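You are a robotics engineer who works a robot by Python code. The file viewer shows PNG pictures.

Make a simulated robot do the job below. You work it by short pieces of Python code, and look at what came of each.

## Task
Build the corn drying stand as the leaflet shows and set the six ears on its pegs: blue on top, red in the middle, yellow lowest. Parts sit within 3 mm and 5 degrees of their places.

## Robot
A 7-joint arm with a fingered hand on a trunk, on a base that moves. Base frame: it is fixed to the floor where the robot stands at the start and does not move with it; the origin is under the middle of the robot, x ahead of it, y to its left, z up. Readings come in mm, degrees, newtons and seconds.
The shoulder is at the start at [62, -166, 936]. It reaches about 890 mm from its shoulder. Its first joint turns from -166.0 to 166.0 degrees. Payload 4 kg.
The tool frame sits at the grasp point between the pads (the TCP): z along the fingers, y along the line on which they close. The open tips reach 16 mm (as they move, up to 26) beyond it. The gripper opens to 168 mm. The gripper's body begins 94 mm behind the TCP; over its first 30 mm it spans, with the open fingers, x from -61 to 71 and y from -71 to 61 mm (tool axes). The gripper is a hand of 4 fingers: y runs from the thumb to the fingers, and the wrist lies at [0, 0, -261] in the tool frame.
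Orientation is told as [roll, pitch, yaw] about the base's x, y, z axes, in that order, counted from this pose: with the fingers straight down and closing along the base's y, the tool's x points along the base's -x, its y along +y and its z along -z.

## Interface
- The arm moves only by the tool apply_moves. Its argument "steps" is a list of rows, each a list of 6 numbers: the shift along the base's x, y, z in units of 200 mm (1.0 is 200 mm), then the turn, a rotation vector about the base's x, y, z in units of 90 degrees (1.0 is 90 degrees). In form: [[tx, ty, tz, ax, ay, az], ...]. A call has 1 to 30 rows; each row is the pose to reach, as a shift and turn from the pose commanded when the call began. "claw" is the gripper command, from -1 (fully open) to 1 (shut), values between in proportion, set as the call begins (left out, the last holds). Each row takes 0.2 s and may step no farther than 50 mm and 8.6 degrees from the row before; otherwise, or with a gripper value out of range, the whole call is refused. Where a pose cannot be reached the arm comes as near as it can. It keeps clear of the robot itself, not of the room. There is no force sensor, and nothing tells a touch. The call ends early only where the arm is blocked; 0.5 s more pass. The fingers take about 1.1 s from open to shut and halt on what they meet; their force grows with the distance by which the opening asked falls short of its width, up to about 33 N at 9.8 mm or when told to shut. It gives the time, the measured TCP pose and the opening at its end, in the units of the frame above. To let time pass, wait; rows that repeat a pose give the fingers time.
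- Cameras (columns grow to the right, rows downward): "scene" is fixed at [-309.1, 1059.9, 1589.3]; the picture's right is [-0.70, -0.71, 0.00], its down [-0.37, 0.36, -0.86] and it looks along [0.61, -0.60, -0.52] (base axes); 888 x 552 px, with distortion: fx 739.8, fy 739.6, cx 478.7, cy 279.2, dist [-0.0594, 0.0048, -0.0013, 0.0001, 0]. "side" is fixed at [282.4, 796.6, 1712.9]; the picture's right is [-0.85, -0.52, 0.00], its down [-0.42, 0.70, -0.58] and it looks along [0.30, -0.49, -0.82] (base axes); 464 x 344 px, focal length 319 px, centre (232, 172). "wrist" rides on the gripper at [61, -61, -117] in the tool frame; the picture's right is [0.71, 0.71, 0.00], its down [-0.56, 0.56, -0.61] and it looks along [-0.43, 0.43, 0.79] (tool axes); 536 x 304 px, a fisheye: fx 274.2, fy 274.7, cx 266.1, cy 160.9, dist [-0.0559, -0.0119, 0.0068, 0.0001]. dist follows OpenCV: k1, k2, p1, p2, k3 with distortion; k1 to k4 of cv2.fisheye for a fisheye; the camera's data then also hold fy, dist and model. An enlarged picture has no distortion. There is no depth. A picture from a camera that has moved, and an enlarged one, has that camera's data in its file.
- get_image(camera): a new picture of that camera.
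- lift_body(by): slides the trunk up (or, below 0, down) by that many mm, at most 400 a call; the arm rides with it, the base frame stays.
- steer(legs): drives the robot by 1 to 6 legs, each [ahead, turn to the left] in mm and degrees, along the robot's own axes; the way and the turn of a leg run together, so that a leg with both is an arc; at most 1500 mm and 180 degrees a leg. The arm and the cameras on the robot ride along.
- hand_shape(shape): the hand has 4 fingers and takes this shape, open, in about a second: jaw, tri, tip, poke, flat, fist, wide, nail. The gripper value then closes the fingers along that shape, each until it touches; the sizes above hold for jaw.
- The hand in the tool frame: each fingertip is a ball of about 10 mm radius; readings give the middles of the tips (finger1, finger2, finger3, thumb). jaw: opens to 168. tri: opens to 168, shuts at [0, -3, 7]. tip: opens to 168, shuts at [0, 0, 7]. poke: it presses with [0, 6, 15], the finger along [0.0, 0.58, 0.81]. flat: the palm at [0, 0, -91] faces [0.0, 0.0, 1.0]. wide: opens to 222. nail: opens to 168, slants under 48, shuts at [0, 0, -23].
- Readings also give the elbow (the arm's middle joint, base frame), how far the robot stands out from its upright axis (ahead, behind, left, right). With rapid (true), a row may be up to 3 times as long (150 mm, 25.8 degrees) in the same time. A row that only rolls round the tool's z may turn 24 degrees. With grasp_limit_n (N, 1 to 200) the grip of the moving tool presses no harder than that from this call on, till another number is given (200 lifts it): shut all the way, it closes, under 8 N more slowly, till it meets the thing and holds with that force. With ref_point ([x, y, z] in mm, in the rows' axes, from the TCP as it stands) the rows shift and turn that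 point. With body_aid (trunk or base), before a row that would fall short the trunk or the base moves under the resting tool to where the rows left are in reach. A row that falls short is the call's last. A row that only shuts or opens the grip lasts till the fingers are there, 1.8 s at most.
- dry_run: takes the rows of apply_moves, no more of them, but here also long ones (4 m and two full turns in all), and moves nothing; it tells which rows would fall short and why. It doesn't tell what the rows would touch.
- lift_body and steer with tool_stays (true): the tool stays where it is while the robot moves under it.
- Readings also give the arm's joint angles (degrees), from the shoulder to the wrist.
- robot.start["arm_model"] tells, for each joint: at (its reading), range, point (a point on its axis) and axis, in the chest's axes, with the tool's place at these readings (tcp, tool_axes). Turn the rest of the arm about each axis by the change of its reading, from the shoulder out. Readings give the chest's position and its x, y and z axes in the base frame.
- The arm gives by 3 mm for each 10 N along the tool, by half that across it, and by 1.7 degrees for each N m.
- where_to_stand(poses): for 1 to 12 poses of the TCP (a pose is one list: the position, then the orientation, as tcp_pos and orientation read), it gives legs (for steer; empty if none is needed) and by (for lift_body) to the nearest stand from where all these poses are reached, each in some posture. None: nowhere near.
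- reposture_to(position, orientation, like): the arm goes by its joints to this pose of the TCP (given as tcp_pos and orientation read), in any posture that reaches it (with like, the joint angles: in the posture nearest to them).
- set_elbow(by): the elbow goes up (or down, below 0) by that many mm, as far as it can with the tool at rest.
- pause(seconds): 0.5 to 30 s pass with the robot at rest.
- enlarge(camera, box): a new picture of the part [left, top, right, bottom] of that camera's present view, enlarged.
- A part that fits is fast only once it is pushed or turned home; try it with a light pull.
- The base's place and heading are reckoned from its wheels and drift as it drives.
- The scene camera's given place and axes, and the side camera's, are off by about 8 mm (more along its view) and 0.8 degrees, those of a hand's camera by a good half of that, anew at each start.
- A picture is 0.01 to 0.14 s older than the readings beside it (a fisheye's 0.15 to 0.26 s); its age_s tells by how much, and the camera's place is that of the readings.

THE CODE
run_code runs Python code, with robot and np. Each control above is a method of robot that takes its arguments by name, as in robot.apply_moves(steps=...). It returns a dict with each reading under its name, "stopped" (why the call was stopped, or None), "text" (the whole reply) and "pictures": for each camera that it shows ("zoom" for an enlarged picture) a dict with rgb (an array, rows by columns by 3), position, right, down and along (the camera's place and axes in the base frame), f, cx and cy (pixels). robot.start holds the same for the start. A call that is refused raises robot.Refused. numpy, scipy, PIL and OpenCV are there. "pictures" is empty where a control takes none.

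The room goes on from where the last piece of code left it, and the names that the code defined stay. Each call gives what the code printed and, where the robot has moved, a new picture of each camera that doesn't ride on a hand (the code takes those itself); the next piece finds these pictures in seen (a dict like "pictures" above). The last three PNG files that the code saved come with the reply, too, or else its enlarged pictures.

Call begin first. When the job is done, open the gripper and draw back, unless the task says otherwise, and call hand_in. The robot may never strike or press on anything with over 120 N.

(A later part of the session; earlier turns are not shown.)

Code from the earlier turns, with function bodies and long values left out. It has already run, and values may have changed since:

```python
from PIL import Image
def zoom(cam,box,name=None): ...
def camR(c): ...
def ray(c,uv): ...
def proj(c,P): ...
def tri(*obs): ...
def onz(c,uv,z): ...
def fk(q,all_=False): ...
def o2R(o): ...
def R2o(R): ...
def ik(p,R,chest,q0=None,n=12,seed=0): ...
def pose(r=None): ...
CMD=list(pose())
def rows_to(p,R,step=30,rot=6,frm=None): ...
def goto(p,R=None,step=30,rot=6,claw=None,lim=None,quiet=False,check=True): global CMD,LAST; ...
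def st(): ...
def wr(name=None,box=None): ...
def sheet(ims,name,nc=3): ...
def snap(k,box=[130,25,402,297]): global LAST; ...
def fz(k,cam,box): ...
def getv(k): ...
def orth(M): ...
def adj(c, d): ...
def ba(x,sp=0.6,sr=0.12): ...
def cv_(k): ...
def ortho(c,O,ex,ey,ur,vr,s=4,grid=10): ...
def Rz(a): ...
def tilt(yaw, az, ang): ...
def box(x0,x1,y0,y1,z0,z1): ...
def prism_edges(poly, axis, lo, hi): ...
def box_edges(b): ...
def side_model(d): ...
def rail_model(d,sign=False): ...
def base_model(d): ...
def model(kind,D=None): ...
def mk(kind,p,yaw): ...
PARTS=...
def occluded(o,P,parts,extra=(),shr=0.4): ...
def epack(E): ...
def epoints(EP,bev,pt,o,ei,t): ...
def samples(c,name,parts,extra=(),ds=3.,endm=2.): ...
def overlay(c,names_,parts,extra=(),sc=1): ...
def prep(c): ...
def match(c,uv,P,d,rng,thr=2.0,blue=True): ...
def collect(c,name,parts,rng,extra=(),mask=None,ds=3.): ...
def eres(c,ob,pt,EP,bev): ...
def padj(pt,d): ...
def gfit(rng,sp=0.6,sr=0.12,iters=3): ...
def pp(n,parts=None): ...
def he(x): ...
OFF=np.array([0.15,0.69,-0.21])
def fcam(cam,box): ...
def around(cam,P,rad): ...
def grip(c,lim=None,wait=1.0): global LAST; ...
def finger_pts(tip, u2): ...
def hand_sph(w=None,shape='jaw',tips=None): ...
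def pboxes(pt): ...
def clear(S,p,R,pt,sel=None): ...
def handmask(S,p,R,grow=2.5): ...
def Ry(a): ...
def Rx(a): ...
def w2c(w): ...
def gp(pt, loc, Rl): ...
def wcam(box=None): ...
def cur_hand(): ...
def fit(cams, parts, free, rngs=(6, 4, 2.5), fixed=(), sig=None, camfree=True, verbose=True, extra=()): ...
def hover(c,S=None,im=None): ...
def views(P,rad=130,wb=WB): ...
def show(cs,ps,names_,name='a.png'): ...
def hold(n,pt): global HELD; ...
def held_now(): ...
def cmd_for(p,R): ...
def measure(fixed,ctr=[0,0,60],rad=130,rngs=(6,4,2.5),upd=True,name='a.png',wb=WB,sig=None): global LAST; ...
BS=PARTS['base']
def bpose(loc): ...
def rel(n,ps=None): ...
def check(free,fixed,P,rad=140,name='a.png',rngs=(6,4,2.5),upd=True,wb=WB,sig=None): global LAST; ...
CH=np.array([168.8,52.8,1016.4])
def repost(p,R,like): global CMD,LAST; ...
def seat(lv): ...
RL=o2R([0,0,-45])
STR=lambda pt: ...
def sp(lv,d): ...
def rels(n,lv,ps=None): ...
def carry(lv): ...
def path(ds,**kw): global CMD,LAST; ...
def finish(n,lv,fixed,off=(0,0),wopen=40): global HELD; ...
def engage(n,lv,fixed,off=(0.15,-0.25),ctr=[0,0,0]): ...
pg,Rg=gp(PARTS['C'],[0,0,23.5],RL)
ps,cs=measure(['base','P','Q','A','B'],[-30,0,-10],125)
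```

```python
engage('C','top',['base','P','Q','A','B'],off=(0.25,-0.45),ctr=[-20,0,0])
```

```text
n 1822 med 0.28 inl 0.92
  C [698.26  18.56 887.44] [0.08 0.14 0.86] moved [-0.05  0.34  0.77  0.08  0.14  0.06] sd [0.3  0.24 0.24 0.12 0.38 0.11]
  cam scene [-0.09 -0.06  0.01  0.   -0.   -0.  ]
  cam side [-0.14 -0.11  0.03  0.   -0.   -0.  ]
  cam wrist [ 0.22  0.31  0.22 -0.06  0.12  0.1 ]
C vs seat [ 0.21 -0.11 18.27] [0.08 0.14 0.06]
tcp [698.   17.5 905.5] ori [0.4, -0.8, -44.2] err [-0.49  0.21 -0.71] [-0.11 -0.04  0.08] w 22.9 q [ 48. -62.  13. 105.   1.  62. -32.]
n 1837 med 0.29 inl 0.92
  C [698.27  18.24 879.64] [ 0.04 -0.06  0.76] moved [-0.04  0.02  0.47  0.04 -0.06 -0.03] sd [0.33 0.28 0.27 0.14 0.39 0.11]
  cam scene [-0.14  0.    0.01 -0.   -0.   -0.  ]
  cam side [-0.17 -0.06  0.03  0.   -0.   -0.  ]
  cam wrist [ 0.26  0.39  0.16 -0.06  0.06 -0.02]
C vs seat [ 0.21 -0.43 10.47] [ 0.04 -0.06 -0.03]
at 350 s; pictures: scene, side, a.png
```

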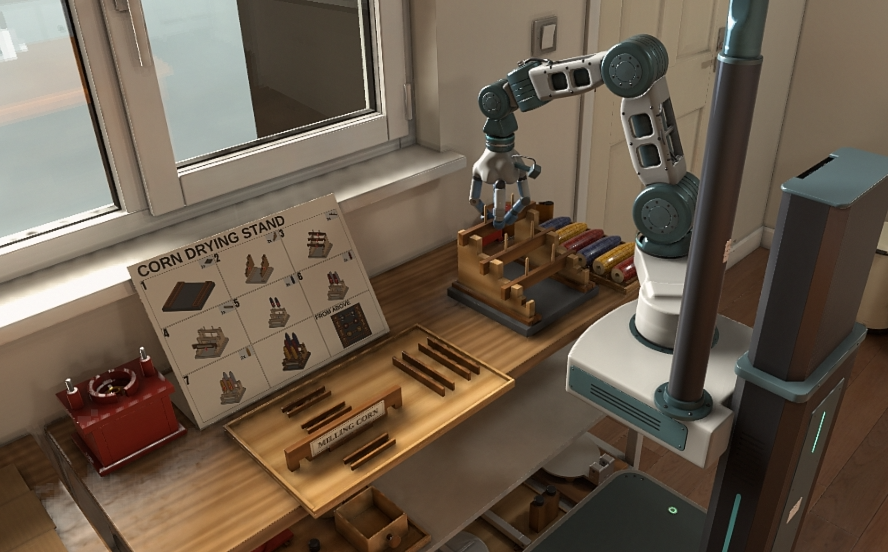

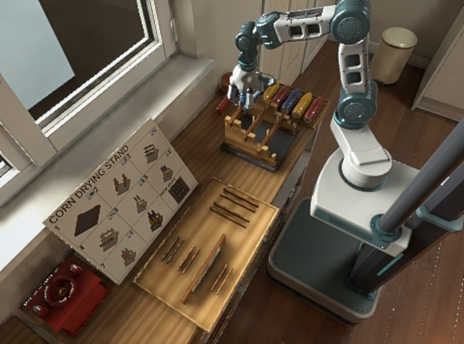

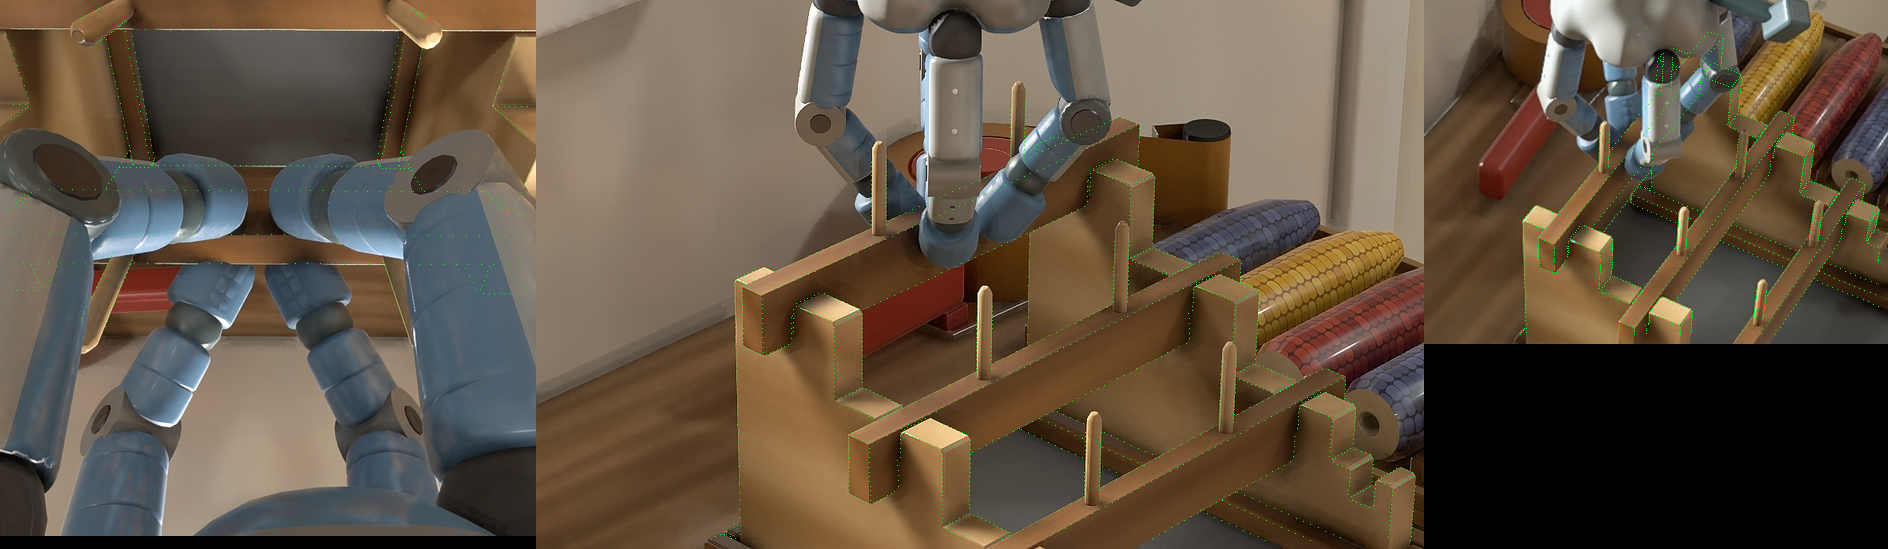

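```python
finish('C','top',['base','P','Q','A','B'],(0.25,-0.45))
goto(CMD[0]+[0,0,75],step=8); goto([620,17,1010])
ps,cs=check(['A','B','C','P','Q'],['base'],BS['p']+[0,0,80],130); rels('A','low'); rels('B','mid'); rels('C','top'); rel('P'); rel('Q')
Ts=dict(kind='sign',p=seat('sign')[0],R=seat('sign')[1])
for tl in (12,16,20,25):
  for cy in (0,10,20):
    for cz in (30,33):
        p,R=gp(Ts,[0,cy,cz],Ry(-tl)@RL); print(tl,cy,cz,[round(min(clear(hand_sph(w_),p+OFF+[0,0,dz],R,PARTS['A']) for dz in range(0,70,5)),1) for w_ in (20,34)],end=' | ')
  print()
```

```text
tcp [697.9  17.6 896.9] ori [0.5, -0.8, -44.2] err [-0.59  0.31  3.19] [-0.04 -0.11  0.08] w 23.9 q [ 48. -62.  14. 106.   1.  60. -32.]
n 1588 med 0.29 inl 0.91
  C [698.35  18.17 869.4 ] [0.09 0.24 0.7 ] moved [ 0.04 -0.05  2.73  0.09  0.24 -0.09] sd [0.35 0.26 0.28 0.15 0.42 0.13]
  cam scene [-0.06 -0.03  0.03  0.   -0.   -0.  ]
  cam side [-0.13 -0.09  0.01  0.   -0.   -0.  ]
  cam wrist [ 0.08  0.97 -0.03 -0.14  0.04  0.  ]
C vs seat [ 0.29 -0.5   0.23] [ 0.09  0.24 -0.09]
tcp [697.9  17.6 897.1] ori [0.4, -0.8, -44.2] err [-0.59  0.31  1.39] [-0.11 -0.04  0.08] w 23.8 q [ 48. -62.  14. 106.   1.  60. -32.]
claw 0.5238095238095238 w 42.5 [[30.1, 0.1, 6.3], [-0.4, 29.7, 5.6], [-28.9, 0.5, 5.6], [0.3, -29.9, 5.8]]
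tcp [699.2  17.1 971.2] ori [0.4, -0.9, -44.3] err [ 0.71 -0.19  0.49] [-0.18 -0.11 -0.02] w 42.5 q [ 46. -59.   8.  98.   2.  73. -33.]
tcp [ 619.8   17.6 1010. ] ori [0.6, -1.0, -44.2] err [-0.2  0.6  0. ] [-0.11 -0.32  0.08] w 41.8 q [ 52. -72.  -6. 106.   3.  79. -29.]
n 3294 med 0.28 inl 0.94
  A [578.15  16.82 799.44] [0.06 0.4  0.74] moved [ 0.   -0.1  -0.05  0.04 -0.04  0.05] sd [0.3  0.32 0.29 0.14 0.35 0.09]
  B [638.13  17.58 834.5 ] [0.07 0.46 0.71] moved [-0.33  0.47  0.24  0.01 -0.08 -0.01] sd [0.28 0.34 0.3  0.15 0.34 0.1 ]
  C [698.19  18.19 869.55] [0.04 0.46 0.71] moved [-0.16  0.02  0.15 -0.06  0.22  0.01] sd [0.36 0.36 0.31 0.14 0.39 0.12]
  P [623.78 -71.92 762.25] [0.21 0.16 0.72] moved [-0.25  0.1   0.07 -0.05  0.02 -0.05] sd [0.4  0.73 0.29 0.43 0.2  0.22]
  Q [621.49 108.02 762.43] [0.23 0.18 0.89] moved [ 0.02 -0.02 -0.15  0.07 -0.    0.06] sd [0.36 0.51 0.23 0.3  0.17 0.13]
  cam scene [-0.01  0.03 -0.   -0.   -0.   -0.  ]
  cam side [ 0.03  0.01  0.05 -0.   -0.    0.  ]
  cam wrist [ 0.1   0.23  0.24 -0.07  0.08 -0.01]
A vs seat [ 0.39 -0.46 -0.04] [0.06 0.4  0.01]
B vs seat [ 0.27 -0.4   0.2 ] [ 0.07  0.46 -0.02]
C vs seat [ 0.23 -0.5   0.43] [ 0.04  0.46 -0.01]
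P in base [ -0.14 -90.11  -0.82] [ 0.21  0.16 -0.04]
Q in base [-0.04 89.85 -0.64] [0.23 0.18 0.13]
12 0 30 [np.float64(-1.4), np.float64(-5.1)] | 12 0 33 [np.float64(-1.4), np.float64(-5.1)] | 12 10 30 [np.float64(-1.5), np.float64(-2.6)] | 12 10 33 [np.float64(-1.5), np.float64(-2.6)] | 12 20 30 [np.float64(4.4), np.float64(2.4)] | 12 20 33 [np.float64(4.4), np.float64(2.4)] | 
16 0 30 [np.float64(2.4), np.float64(-1.1)] | 16 0 33 [np.float64(2.4), np.float64(-0.6)] | 16 10 30 [np.float64(2.3), np.float64(0.6)] | 16 10 33 [np.float64(2.3), np.float64(1.0)] | 16 20 30 [np.float64(7.0), np.float64(3.6)] | 16 20 33 [np.float64(7.0), np.float64(3.8)] | 
20 0 30 [np.float64(6.3), np.float64(3.2)] | 20 0 33 [np.float64(6.5), np.float64(4.0)] | 20 10 30 [np.float64(6.3), np.float64(4.5)] | 20 10 33 [np.float64(6.5), np.float64(5.1)] | 20 20 30 [np.float64(9.1), np.float64(5.0)] | 20 20 33 [np.float64(9.3), np.float64(5.4)] | 
25 0 30 [np.float64(10.8), np.float64(6.8)] | 25 0 33 [np.float64(10.9), np.float64(6.8)] | 25 10 30 [np.float64(10.8), np.float64(6.8)] | 25 10 33 [np.float64(10.9), np.float64(6.8)] | 25 20 30 [np.float64(10.8), np.float64(6.8)] | 25 20 33 [np.float64(10.9), np.float64(6.8)] |
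at 359 s; pictures: scene, side, a.png
```

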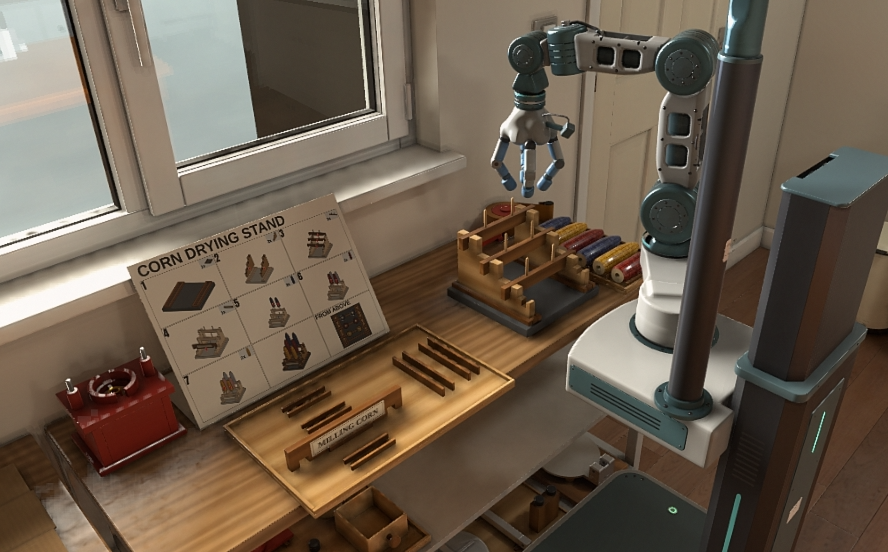

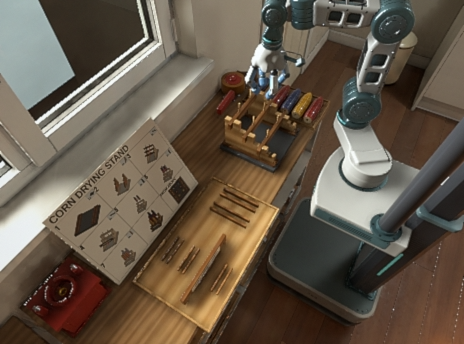

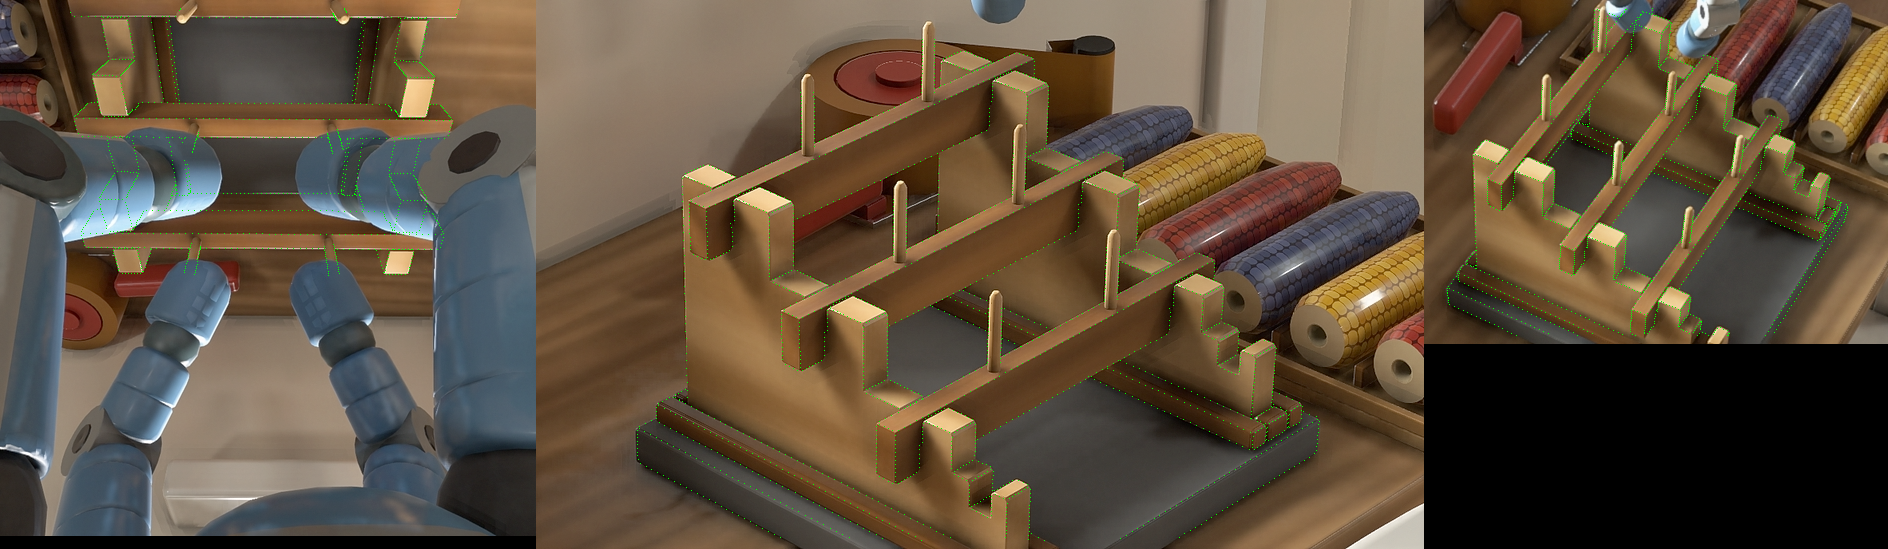

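```python
RLsg=Ry(-18)@RL; LOCg=[0,15,31]
pt_,Rt_=gp(Ts,LOCg,RLsg)
print(robot.dry_run(steps=rows_to(pt_,Rt_))['text']); print(ik(pt_,Rt_,CH,n=4)[0])
pg,Rg=gp(PARTS['S'],LOCg,RLsg)
goto([580,400,980],Rg); goto(pg+[0,0,100],Rg); goto(pg+[0,0,35],Rg,step=12)
ps,cs=check(['S'],[],PARTS['S']['p']+[0,0,40],110,sig={'S':[2,2,.2,.05,.05,1]})
```

```text
every row is in reach
fingertips at the last pose, as now bent (base frame): [[515.0, 52.0, 802.0], [555.0, 52.0, 815.0], [556.0, 11.0, 815.0], [516.0, 10.0, 802.0]]
(np.float64(0.0007277944485524946), np.float64(8.916602325262701), array([  90.82, -126.08,    7.8 ,  136.17,   10.78,   20.7 ,  -15.65]))
tcp [578.9 399.1 979.3] ori [12.9, -12.5, -45.4] err [-1.1 -0.9 -0.7] [0.06 0.11 0.14] w 41.8 q [  1. -83.  13.  93.  44.  64.  -6.]
tcp [515.3 580.5 883.6] ori [12.9, -12.6, -45.4] err [ 0.03 -0.46 -0.43] [-0.01  0.04  0.14] w 41.8 q [-23. -66.  41.  70.  42.  63.   4.]
tcp [514.9 581.1 819. ] ori [13.0, -12.5, -45.3] err [-0.37  0.14 -0.03] [0.13 0.04 0.27] w 41.8 q [-15. -74.  50.  68.  34.  57.  14.]
n 214 med 0.24 inl 0.93
  S [517.01 566.59 748.53] [ 0.   -0.    0.88] moved [-0.03 -0.08 -0.01  0.   -0.   -0.01] sd [0.32 0.3  0.19 0.05 0.05 0.1 ]
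  cam scene [ 0.06 -0.06  0.02  0.    0.   -0.  ]
  cam side [-0.09 -0.04  0.    0.   -0.    0.  ]
  cam wrist [ 0.19 -0.19 -0.15  0.05  0.04  0.01]
at 367 s; pictures: scene, side, a.png
```

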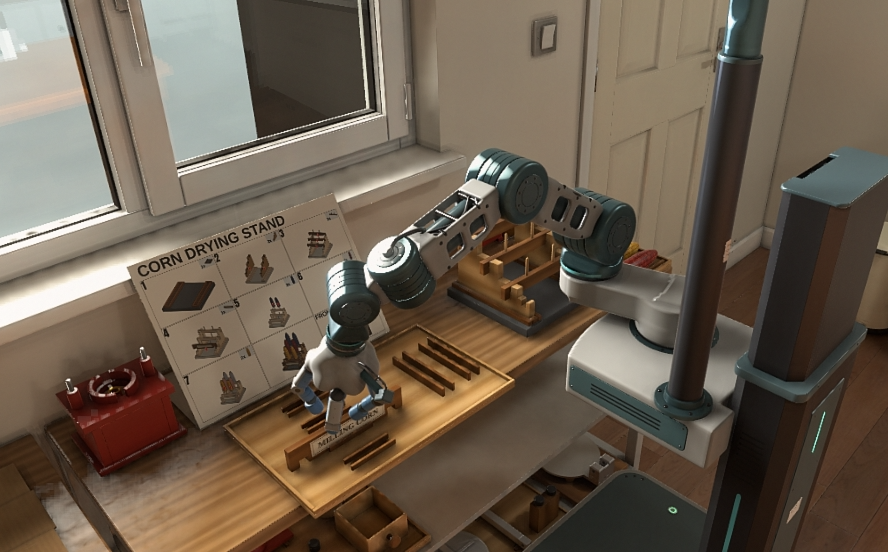

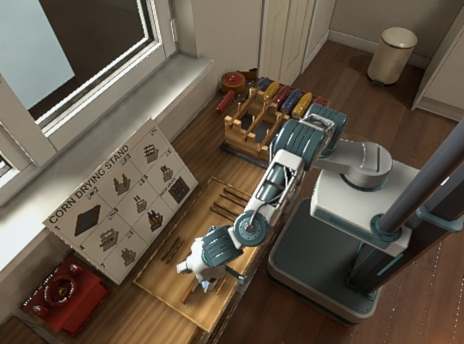

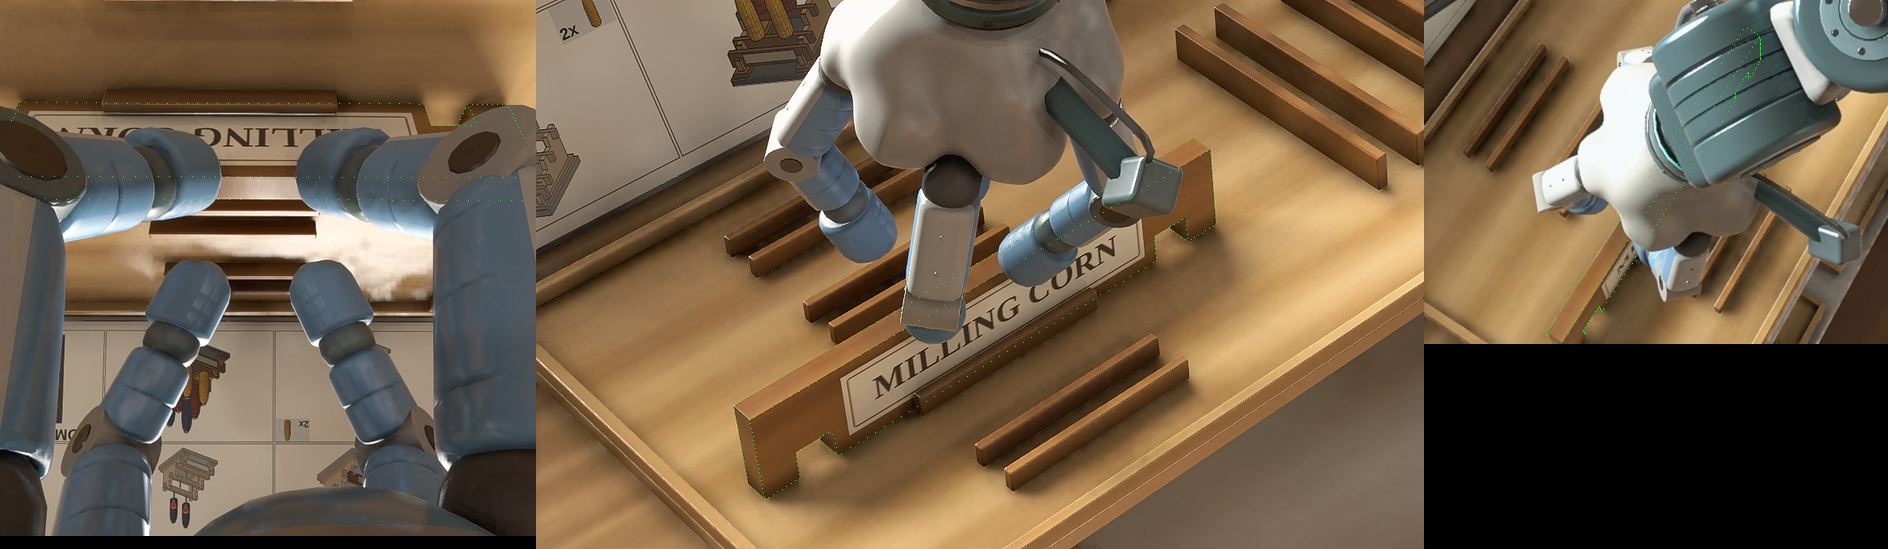

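```python
goto(pg,Rg,step=6)
grip(1,lim=6,wait=1.0); grip(1,lim=12,wait=0.5)
hold('S',PARTS['S'])
goto(CMD[0]+[0,0,25],step=4)
ps,cs=measure([],[0,0,30],110,rngs=(12,8,4,2.5),sig={'S':[5,5,5,3,10,3]})
```

```text
tcp [514.9 580.1 783.4] ori [13.0, -12.5, -45.3] err [-0.37 -0.86 -0.63] [0.13 0.04 0.27] w 41.8 q [-14. -75.  54.  68.  31.  53.  17.]
claw 1 w 24.1 [[20.3, 0.1, 6.6], [-0.3, 20.2, 5.8], [-19.7, 0.0, 5.9], [0.0, -19.3, 5.9]]
claw 1 w 24.8 [[19.3, 0.2, 4.7], [0.2, 19.5, 5.0], [-18.0, -0.1, 5.5], [-0.8, -20.0, 4.8]]
tcp [515.9 581.3 808.6] ori [13.0, -12.5, -45.3] err [ 0.63  0.34 -0.43] [0.13 0.04 0.27] w 24.8 q [-15. -74.  51.  68.  33.  56.  15.]
n 183 med 0.25 inl 0.97
  S [522.09 567.43 775.35] [ 0.35 -9.32  0.79] moved [ 5.08  0.84  1.82  0.48 -9.31 -0.06] sd [0.52 0.47 0.65 0.2  0.42 0.13]
  cam scene [ 0.07  0.06  0.   -0.    0.   -0.  ]
  cam side [-0.03  0.01 -0.01 -0.   -0.    0.  ]
  cam wrist [-0.    0.13 -0.   -0.02 -0.   -0.  ]
at 375 s; pictures: scene, side, a.png
```

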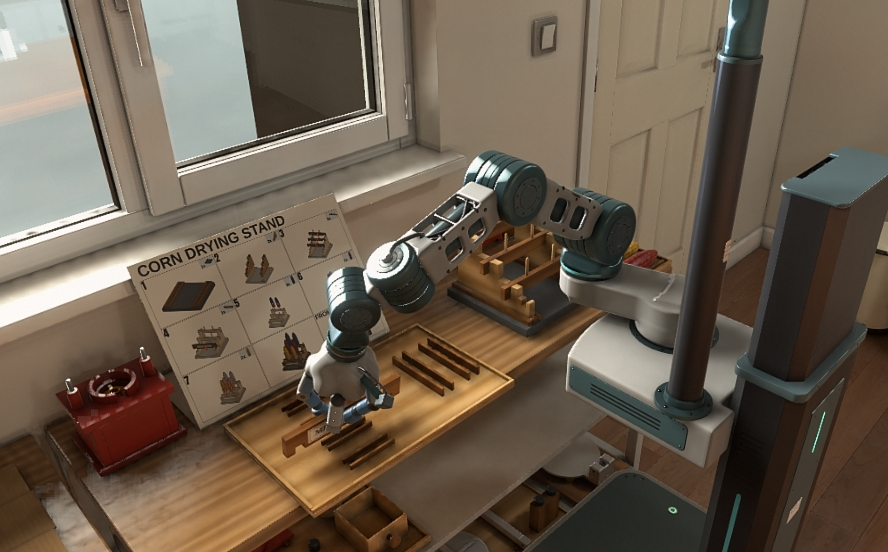

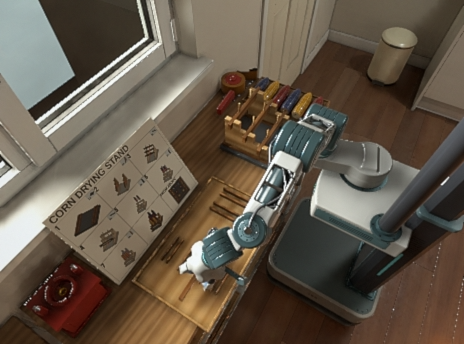

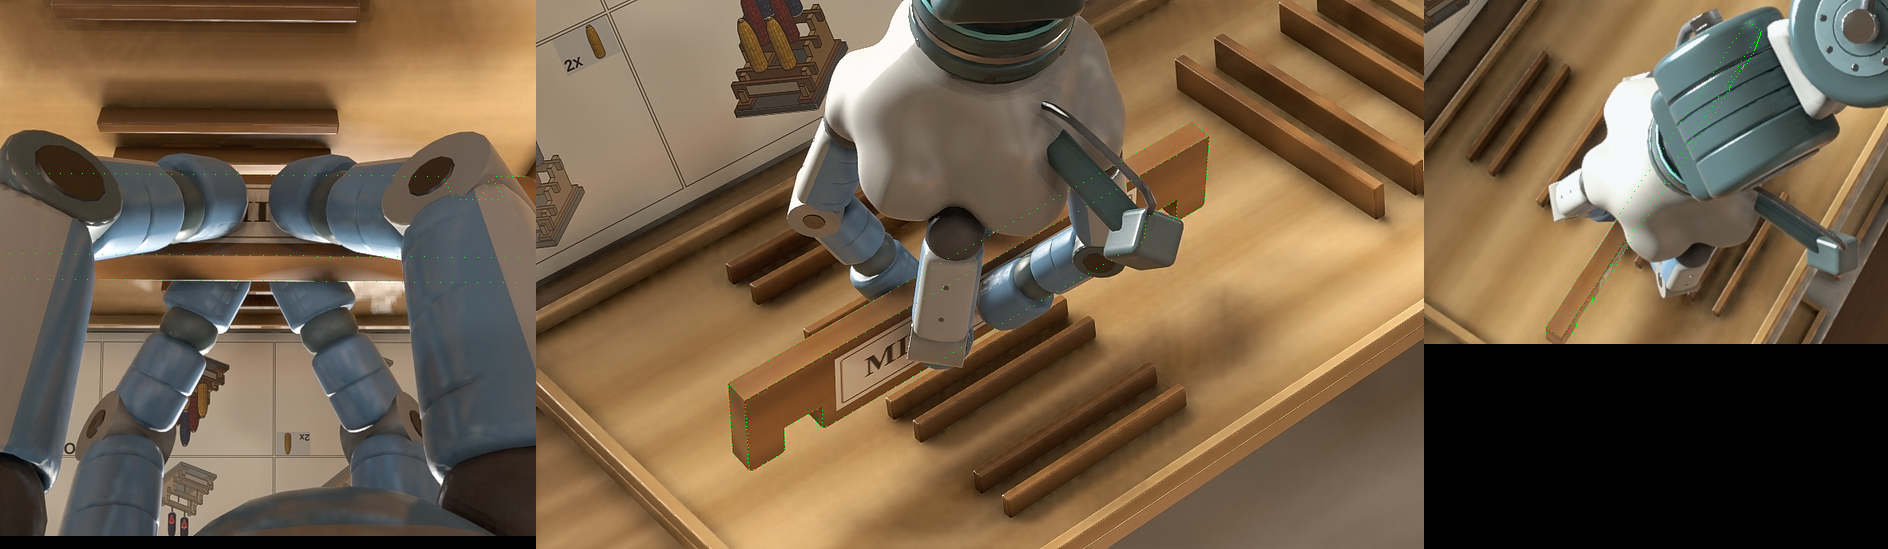

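```python
LAST=robot.pause(seconds=8)
ps,cs=measure([],[0,0,30],110,rngs=(8,4,2.5),sig={'S':[5,5,5,3,10,3]},name=None)
def clr_at(lv,others,ws=(24,30,34),dzs=range(0,70,4)):
    for w_ in ws:
        S_=hand_sph(w_) if w_ else cur_hand()
        print(w_,[round(min(clear(S_,cmd_for(*sp(lv,[0,0,dz]))[0]+OFF,cmd_for(*sp(lv,[0,0,dz]))[1],PARTS[o]) for o in others),1) for dz in dzs])
clr_at('sign',['A','P','Q'],(0,30))
for tl in (0,5,9,13):
  for cy in (20,25,30,36,42):
        p,R=gp(Ts,[0,cy,33],Ry(-tl)@RL); print(tl,cy,[float(round(min(clear(hand_sph(w_),p+OFF+[0,0,dz],R,PARTS[o]) for dz in range(0,70,4) for o in 'AQ'),1)) for w_ in (20,30)],end=' | ')
  print()
```

```text
n 171 med 0.27 inl 0.99
  S [522.92 567.78 775.4 ] [  0.88 -10.74   0.86] moved [ 0.83  0.34  0.05  0.55 -1.41  0.16] sd [0.52 0.49 0.65 0.19 0.41 0.14]
  cam scene [ 0.05  0.06 -0.   -0.    0.   -0.  ]
  cam side [-0.03 -0.01 -0.    0.   -0.    0.  ]
  cam wrist [-0.    0.15 -0.   -0.03 -0.    0.  ]
0 [np.float64(-1.5), np.float64(-1.5), np.float64(-1.5), np.float64(-0.7), np.float64(1.4), np.float64(3.5), np.float64(4.1), np.float64(5.4), np.float64(6.5), np.float64(8.1), np.float64(9.5), np.float64(11.0), np.float64(11.5), np.float64(12.4), np.float64(13.9), np.float64(15.8), np.float64(17.7), np.float64(19.6)]
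30 [np.float64(-0.4), np.float64(-0.4), np.float64(-0.3), np.float64(0.8), np.float64(2.0), np.float64(2.1), np.float64(2.5), np.float64(2.8), np.float64(3.8), np.float64(4.6), np.float64(6.1), np.float64(6.5), np.float64(6.8), np.float64(7.8), np.float64(9.2), np.float64(10.8), np.float64(12.3), np.float64(14.0)]
0 20 [1.3, -0.3] | 0 25 [2.6, -0.3] | 0 30 [2.6, -0.3] | 0 36 [2.6, -0.3] | 0 42 [2.6, -0.4] | 
5 20 [1.6, 1.8] | 5 25 [4.8, 1.8] | 5 30 [4.8, 1.8] | 5 36 [4.8, 1.8] | 5 42 [4.8, 1.8] | 
9 20 [2.9, 2.8] | 9 25 [6.0, 2.8] | 9 30 [6.0, 2.8] | 9 36 [6.0, 2.8] | 9 42 [6.0, 2.8] | 
13 20 [5.0, 4.0] | 13 25 [7.1, 4.0] | 13 30 [7.1, 4.0] | 13 36 [7.1, 4.0] | 13 42 [6.8, 3.6] |
at 383 s; pictures: scene, side, 654_zoom.png, 655_zoom.png, 656_zoom.png
```

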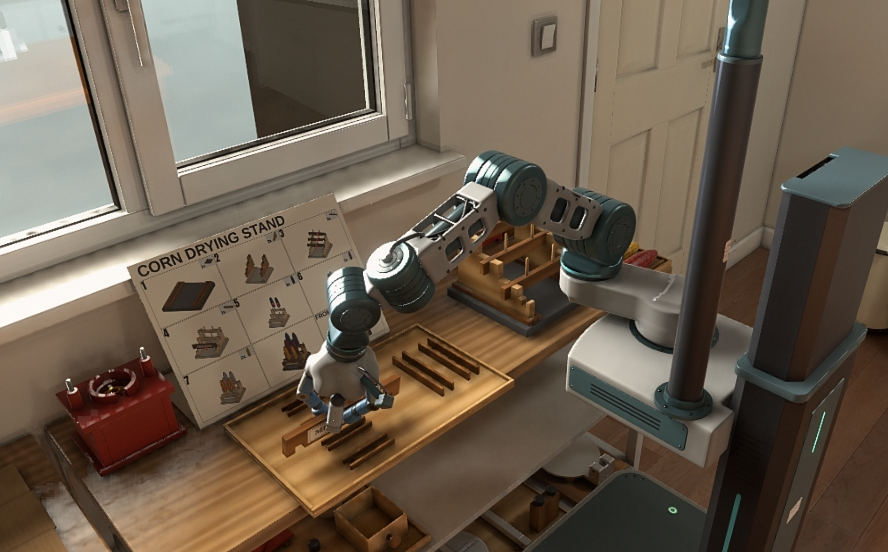

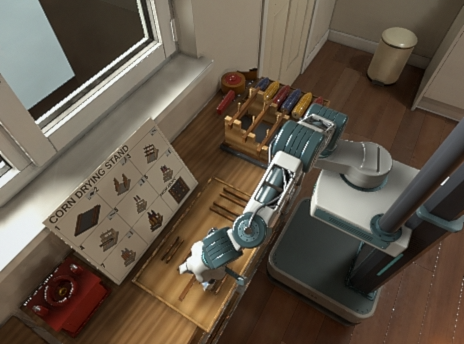

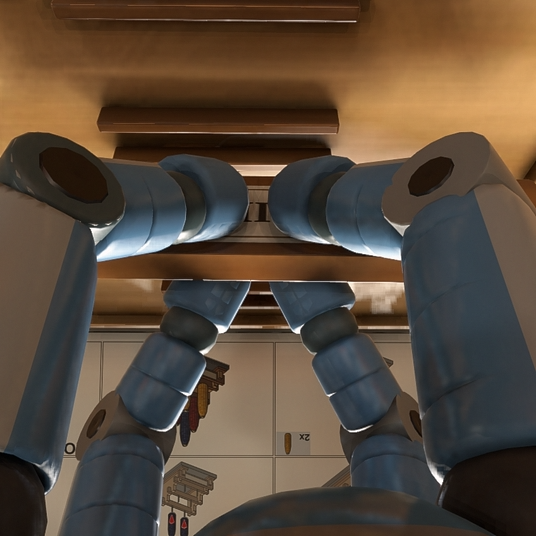

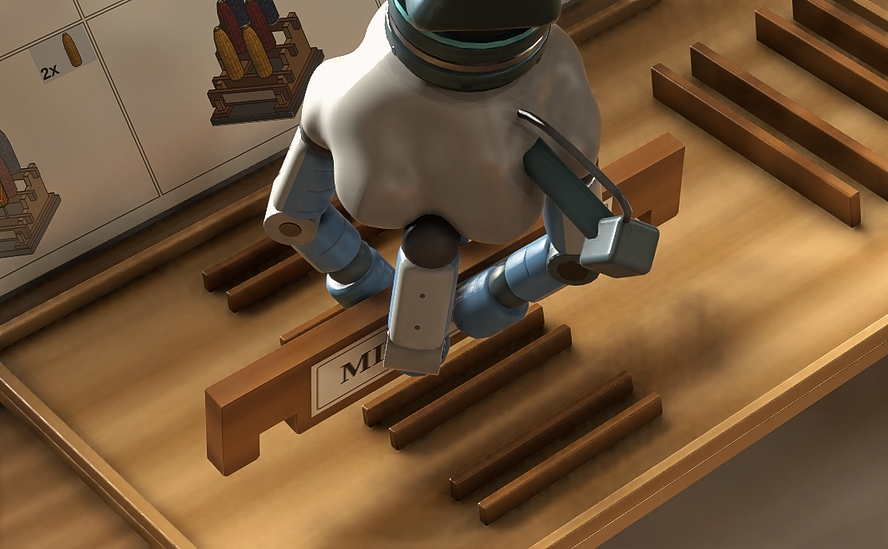

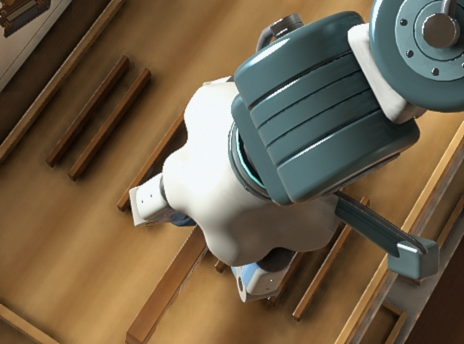

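```python
S_home=(np.array([517.04,566.67,748.54]),Rz(0.88))
goto(*cmd_for(S_home[0]+[0,0,14],S_home[1]),step=4,rot=3)
ps,cs=measure([],[0,0,30],110,rngs=(8,4,2.5),sig={'S':[5,5,5,3,10,3]},name=None)
goto(*cmd_for(S_home[0]+[0,0,12],S_home[1]),step=2)
goto(*cmd_for(S_home[0]+[0,0,5],S_home[1]),step=1.5)
ps,cs=measure([],[0,0,30],110,rngs=(8,4,2.5),sig={'S':[5,5,5,3,10,3]},upd=False)
```

```text
tcp [516.7 580.9 796.5] ori [4.6, -5.7, -44.5] err [ 0.97  0.43 -0.23] [ 0.09 -0.01 -0.23] w 24.3 q [-13. -69.  53.  63.  16.  62.  21.]
n 212 med 0.21 inl 0.92
  S [517.58 566.5  762.83] [-0.32  0.18  0.53] moved [ 0.54 -0.17  0.29 -0.32  0.18 -0.35] sd [0.52 0.41 0.68 0.16 0.44 0.13]
  cam scene [ 0.08  0.1  -0.   -0.    0.   -0.  ]
  cam side [-0.02  0.01 -0.01 -0.   -0.    0.  ]
  cam wrist [-0.    0.32  0.01 -0.05 -0.    0.  ]
tcp [515.2 579.7 792.9] ori [4.7, -5.7, -43.9] err [ 0.21 -0.74 -1.62] [-0.16  0.09  0.04] w 24.3 q [-12. -69.  53.  63.  16.  62.  21.]
tcp [515.4 579.6 792.2] ori [4.9, -5.7, -44.1] err [ 0.41 -0.84  4.68] [-0.02 -0.04 -0.14] w 24.8 q [-12. -69.  54.  64.  16.  61.  22.]
n 206 med 0.21 inl 0.87
  S [517.07 566.41 758.26] [ 0.01 -0.11  0.98] moved [ 0.03 -0.26  4.72  0.02 -0.11  0.1 ] sd [0.55 0.42 0.73 0.16 0.46 0.13]
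  cam scene [ 0.06  0.06  0.   -0.    0.   -0.  ]
  cam side [-0.04 -0.   -0.01 -0.   -0.    0.  ]
  cam wrist [-0.    0.11 -0.   -0.02 -0.   -0.  ]
at 388 s; pictures: scene, side, a.png
```

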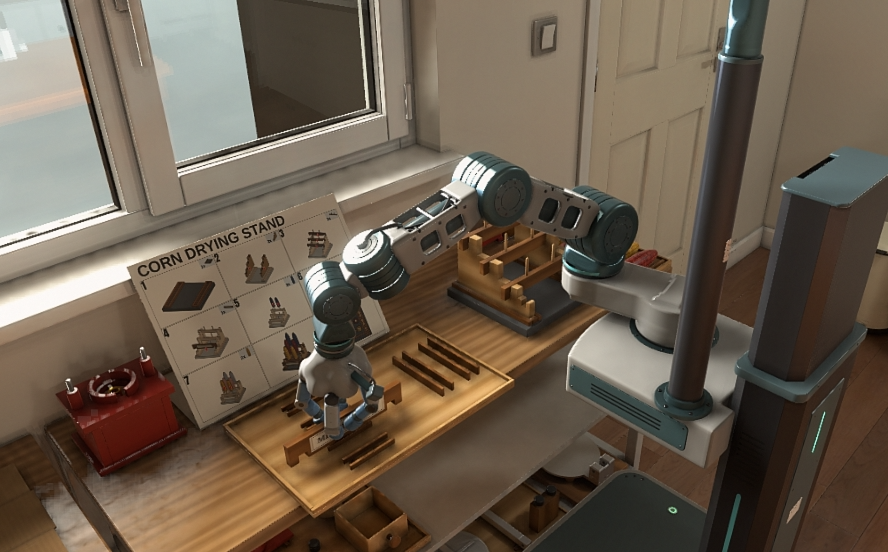

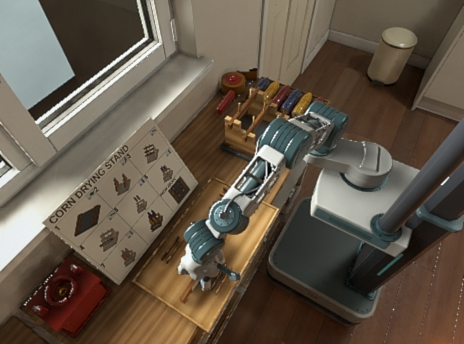

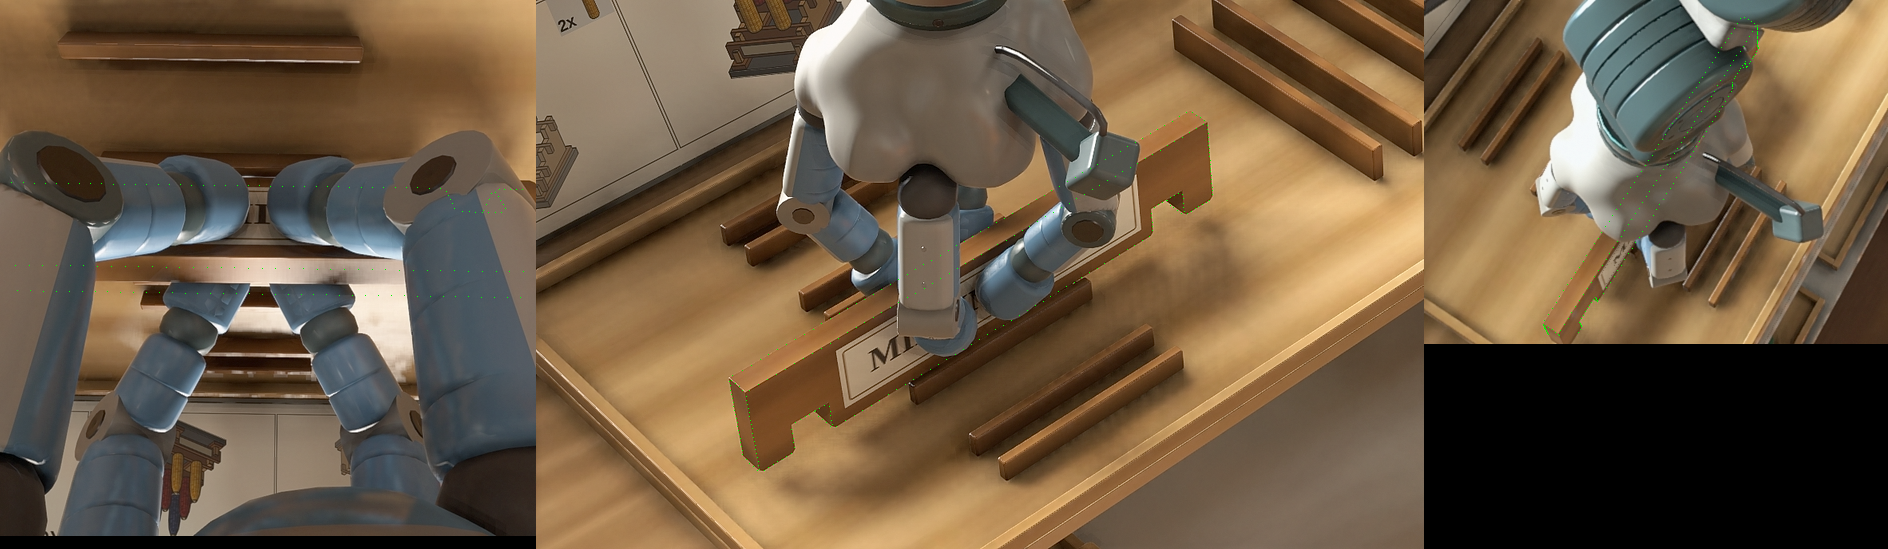

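```python
goto(CMD[0]+[0,0,8],step=2); goto(CMD[0]+[0,0,60],step=8)
c=around('scene',[520,566,760],120); Rr=Rz(.88)
a=ortho(cv_('Sr'),[517.04,566.67,758.4],-Rr[:,1],Rr[:,0],(-80,80),(-80,30),s=6,grid=5); b=ortho(c,[517.04,566.67,758.4],-Rr[:,1],Rr[:,0],(-80,80),(-80,30),s=6,grid=5)
Image.fromarray(np.hstack([a,b])).save('a.png')
```

```text
tcp [516.6 580.2 795.9] ori [4.8, -5.8, -43.9] err [ 1.61 -0.24  0.38] [-0.16 -0.05  0.05] w 24.9 q [-13. -69.  53.  64.  16.  62.  21.]
tcp [515.4 579.8 856.1] ori [4.8, -5.8, -43.9] err [ 0.41 -0.64  0.58] [-0.16 -0.05  0.05] w 24.1 q [-15. -68.  47.  61.  22.  70.  16.]
at 392 s; pictures: scene, side, a.png
```

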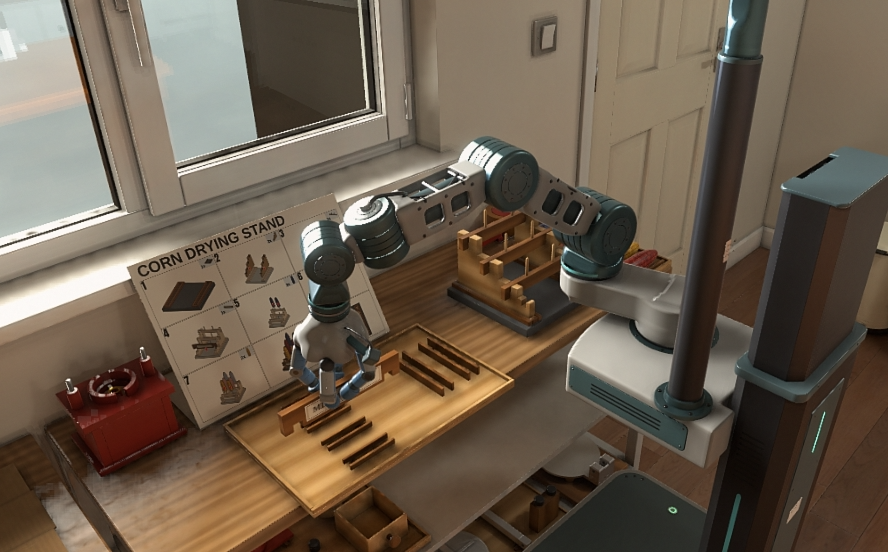

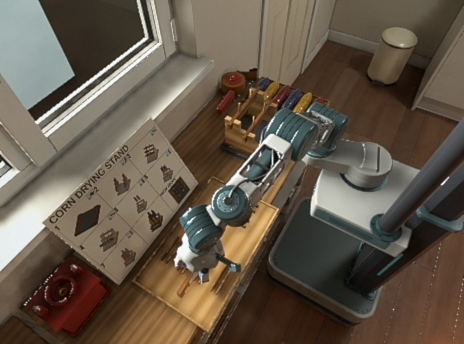

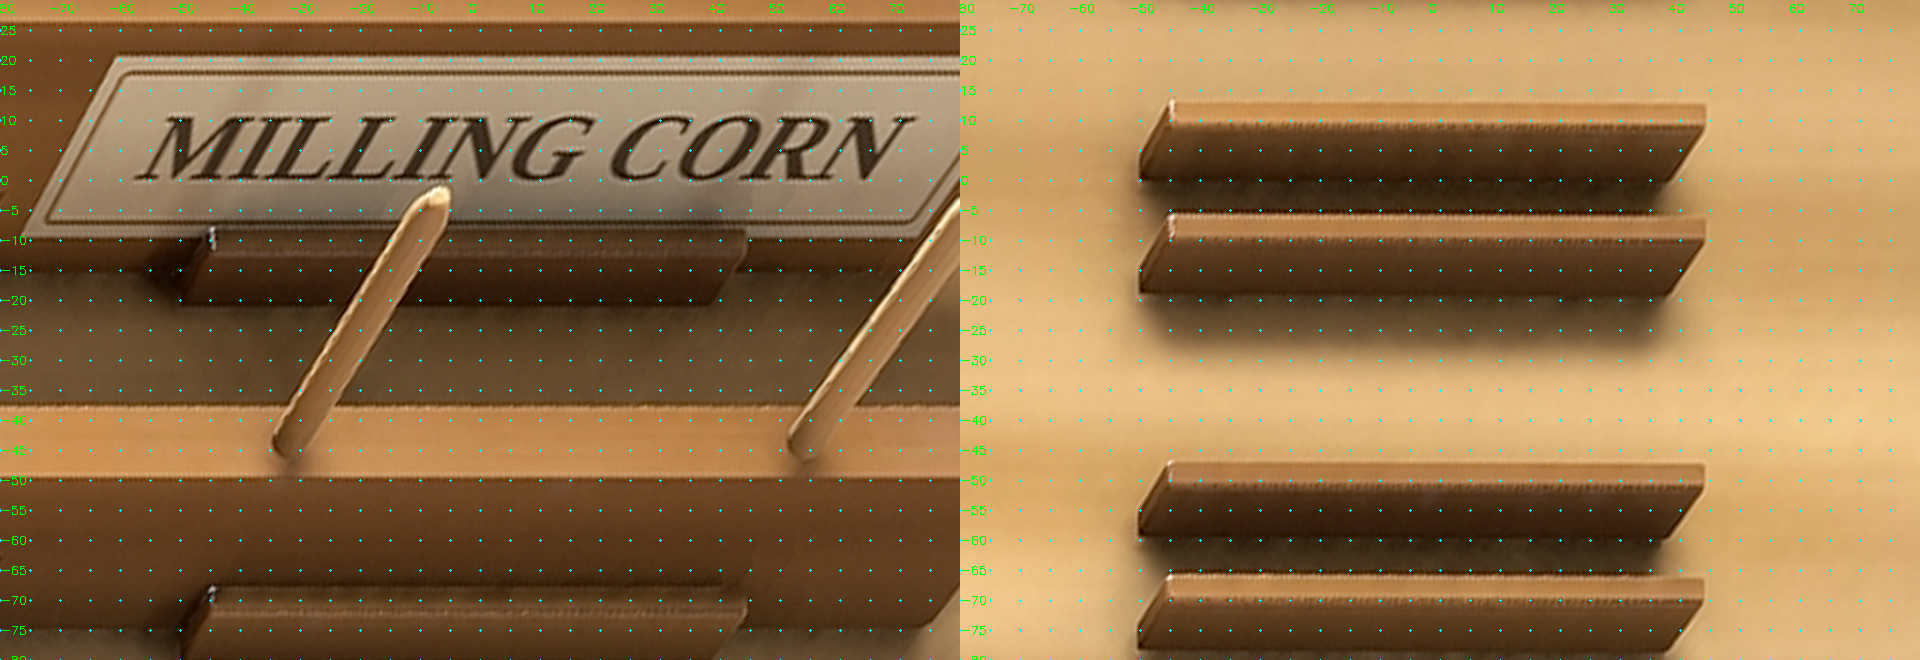

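```python
S_home=(np.array([519.05,566.7,748.54]),Rz(0.55))
goto(*cmd_for(S_home[0]+[0,0,16],S_home[1]),step=8,rot=3)
ps,cs=measure([],[0,0,30],110,rngs=(10,6,4,2.5),sig={'S':[5,5,5,3,10,3]},name=None)
goto(*cmd_for(S_home[0]+[0,0,12],S_home[1]),step=2)
goto(*cmd_for(S_home[0]+[0,0,7],S_home[1]),step=1.5)
ps,cs=measure([],[0,0,30],110,rngs=(8,4,2.5),sig={'S':[5,5,5,3,10,3]},upd=False)
if ps['S']['p'][2]<757:
    goto(*cmd_for(S_home[0]+[0,0,0],S_home[1]),step=1.5)
    grip(w2c(41),lim=6,wait=0.5); held_now(); HELD=None
    goto(CMD[0]+[0,0,35],step=6)
    RLsg=Ry(-8)@RL; LOCg=[0,-27,33]
    pg,Rg=gp(PARTS['S'],LOCg,RLsg); goto(pg+[0,0,35],Rg,step=10)
    ps,cs=check(['S'],[],PARTS['S']['p']+[0,0,40],110,sig={'S':[2,2,.2,.05,.05,1]})
```

```text
tcp [519.  580.1 798.2] ori [4.6, -5.7, -43.9] err [ 1.91 -0.38 -0.32] [-0.24  0.16  0.36] w 24.1 q [-12. -69.  53.  63.  16.  63.  21.]
n 209 med 0.20 inl 0.95
  S [518.86 567.   764.62] [ 0.09 -1.04  0.67] moved [-0.19  0.3   0.08  0.1  -1.04  0.12] sd [0.52 0.42 0.68 0.16 0.42 0.13]
  cam scene [ 0.05  0.01  0.01 -0.    0.   -0.  ]
  cam side [-0.04  0.02 -0.01 -0.   -0.    0.  ]
  cam wrist [-0.    0.06  0.   -0.01 -0.   -0.  ]
tcp [518.8 579.5 794.2] ori [4.1, -5.0, -44.4] err [ 0.88 -0.74 -0.24] [-0.01 -0.03 -0.07] w 24.1 q [-12. -68.  54.  62.  14.  63.  22.]
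tcp [518.8 580.4 791.5] ori [4.0, -5.1, -44.3] err [0.88 0.16 2.06] [-0.15 -0.03  0.02] w 24.5 q [-12. -68.  54.  62.  14.  63.  22.]
n 212 med 0.22 inl 0.92
  S [519.52 566.54 755.7 ] [-0.31 -0.34  0.59] moved [ 0.47 -0.16  0.16 -0.3  -0.34  0.04] sd [0.54 0.42 0.69 0.16 0.45 0.13]
  cam scene [ 0.05  0.04  0.   -0.    0.   -0.  ]
  cam side [-0.02  0.01 -0.01 -0.   -0.    0.  ]
  cam wrist [-0.    0.14  0.01 -0.02 -0.    0.  ]
tcp [518.6 581.1 782.1] ori [3.9, -5.1, -44.3] err [ 0.68  0.86 -0.34] [-0.22  0.04  0.01] w 24.2 q [-12. -68.  55.  62.  14.  62.  23.]
claw 0.5119047619047619 w 42.2 [[29.7, 0.5, 6.0], [0.0, 29.7, 6.3], [-29.9, 0.0, 5.8], [-0.2, -29.5, 6.5]]
tcp [519.2 580.1 818. ] ori [3.9, -5.1, -44.3] err [ 1.28 -0.14  0.56] [-0.22  0.04  0.01] w 42.3 q [-13. -68.  51.  62.  16.  65.  21.]
tcp [519.8 539.3 820.8] ori [5.8, -5.5, -44.5] err [ 1.27  0.29 -0.41] [0.19 0.02 0.24] w 42.3 q [ -3. -79.  47.  70.  16.  61.  22.]
n 268 med 0.29 inl 0.85
  S [519.85 566.19 748.56] [-0.   -0.    0.64] moved [ 0.8  -0.51  0.02 -0.   -0.    0.09] sd [0.3  0.31 0.19 0.05 0.05 0.09]
  cam scene [ 0.05  0.02  0.01 -0.    0.   -0.  ]
  cam side [-0.13 -0.05 -0.    0.   -0.    0.  ]
  cam wrist [ 0.05 -0.32 -0.11  0.08  0.02 -0.01]
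at 404 s; pictures: scene, side, a.png
```

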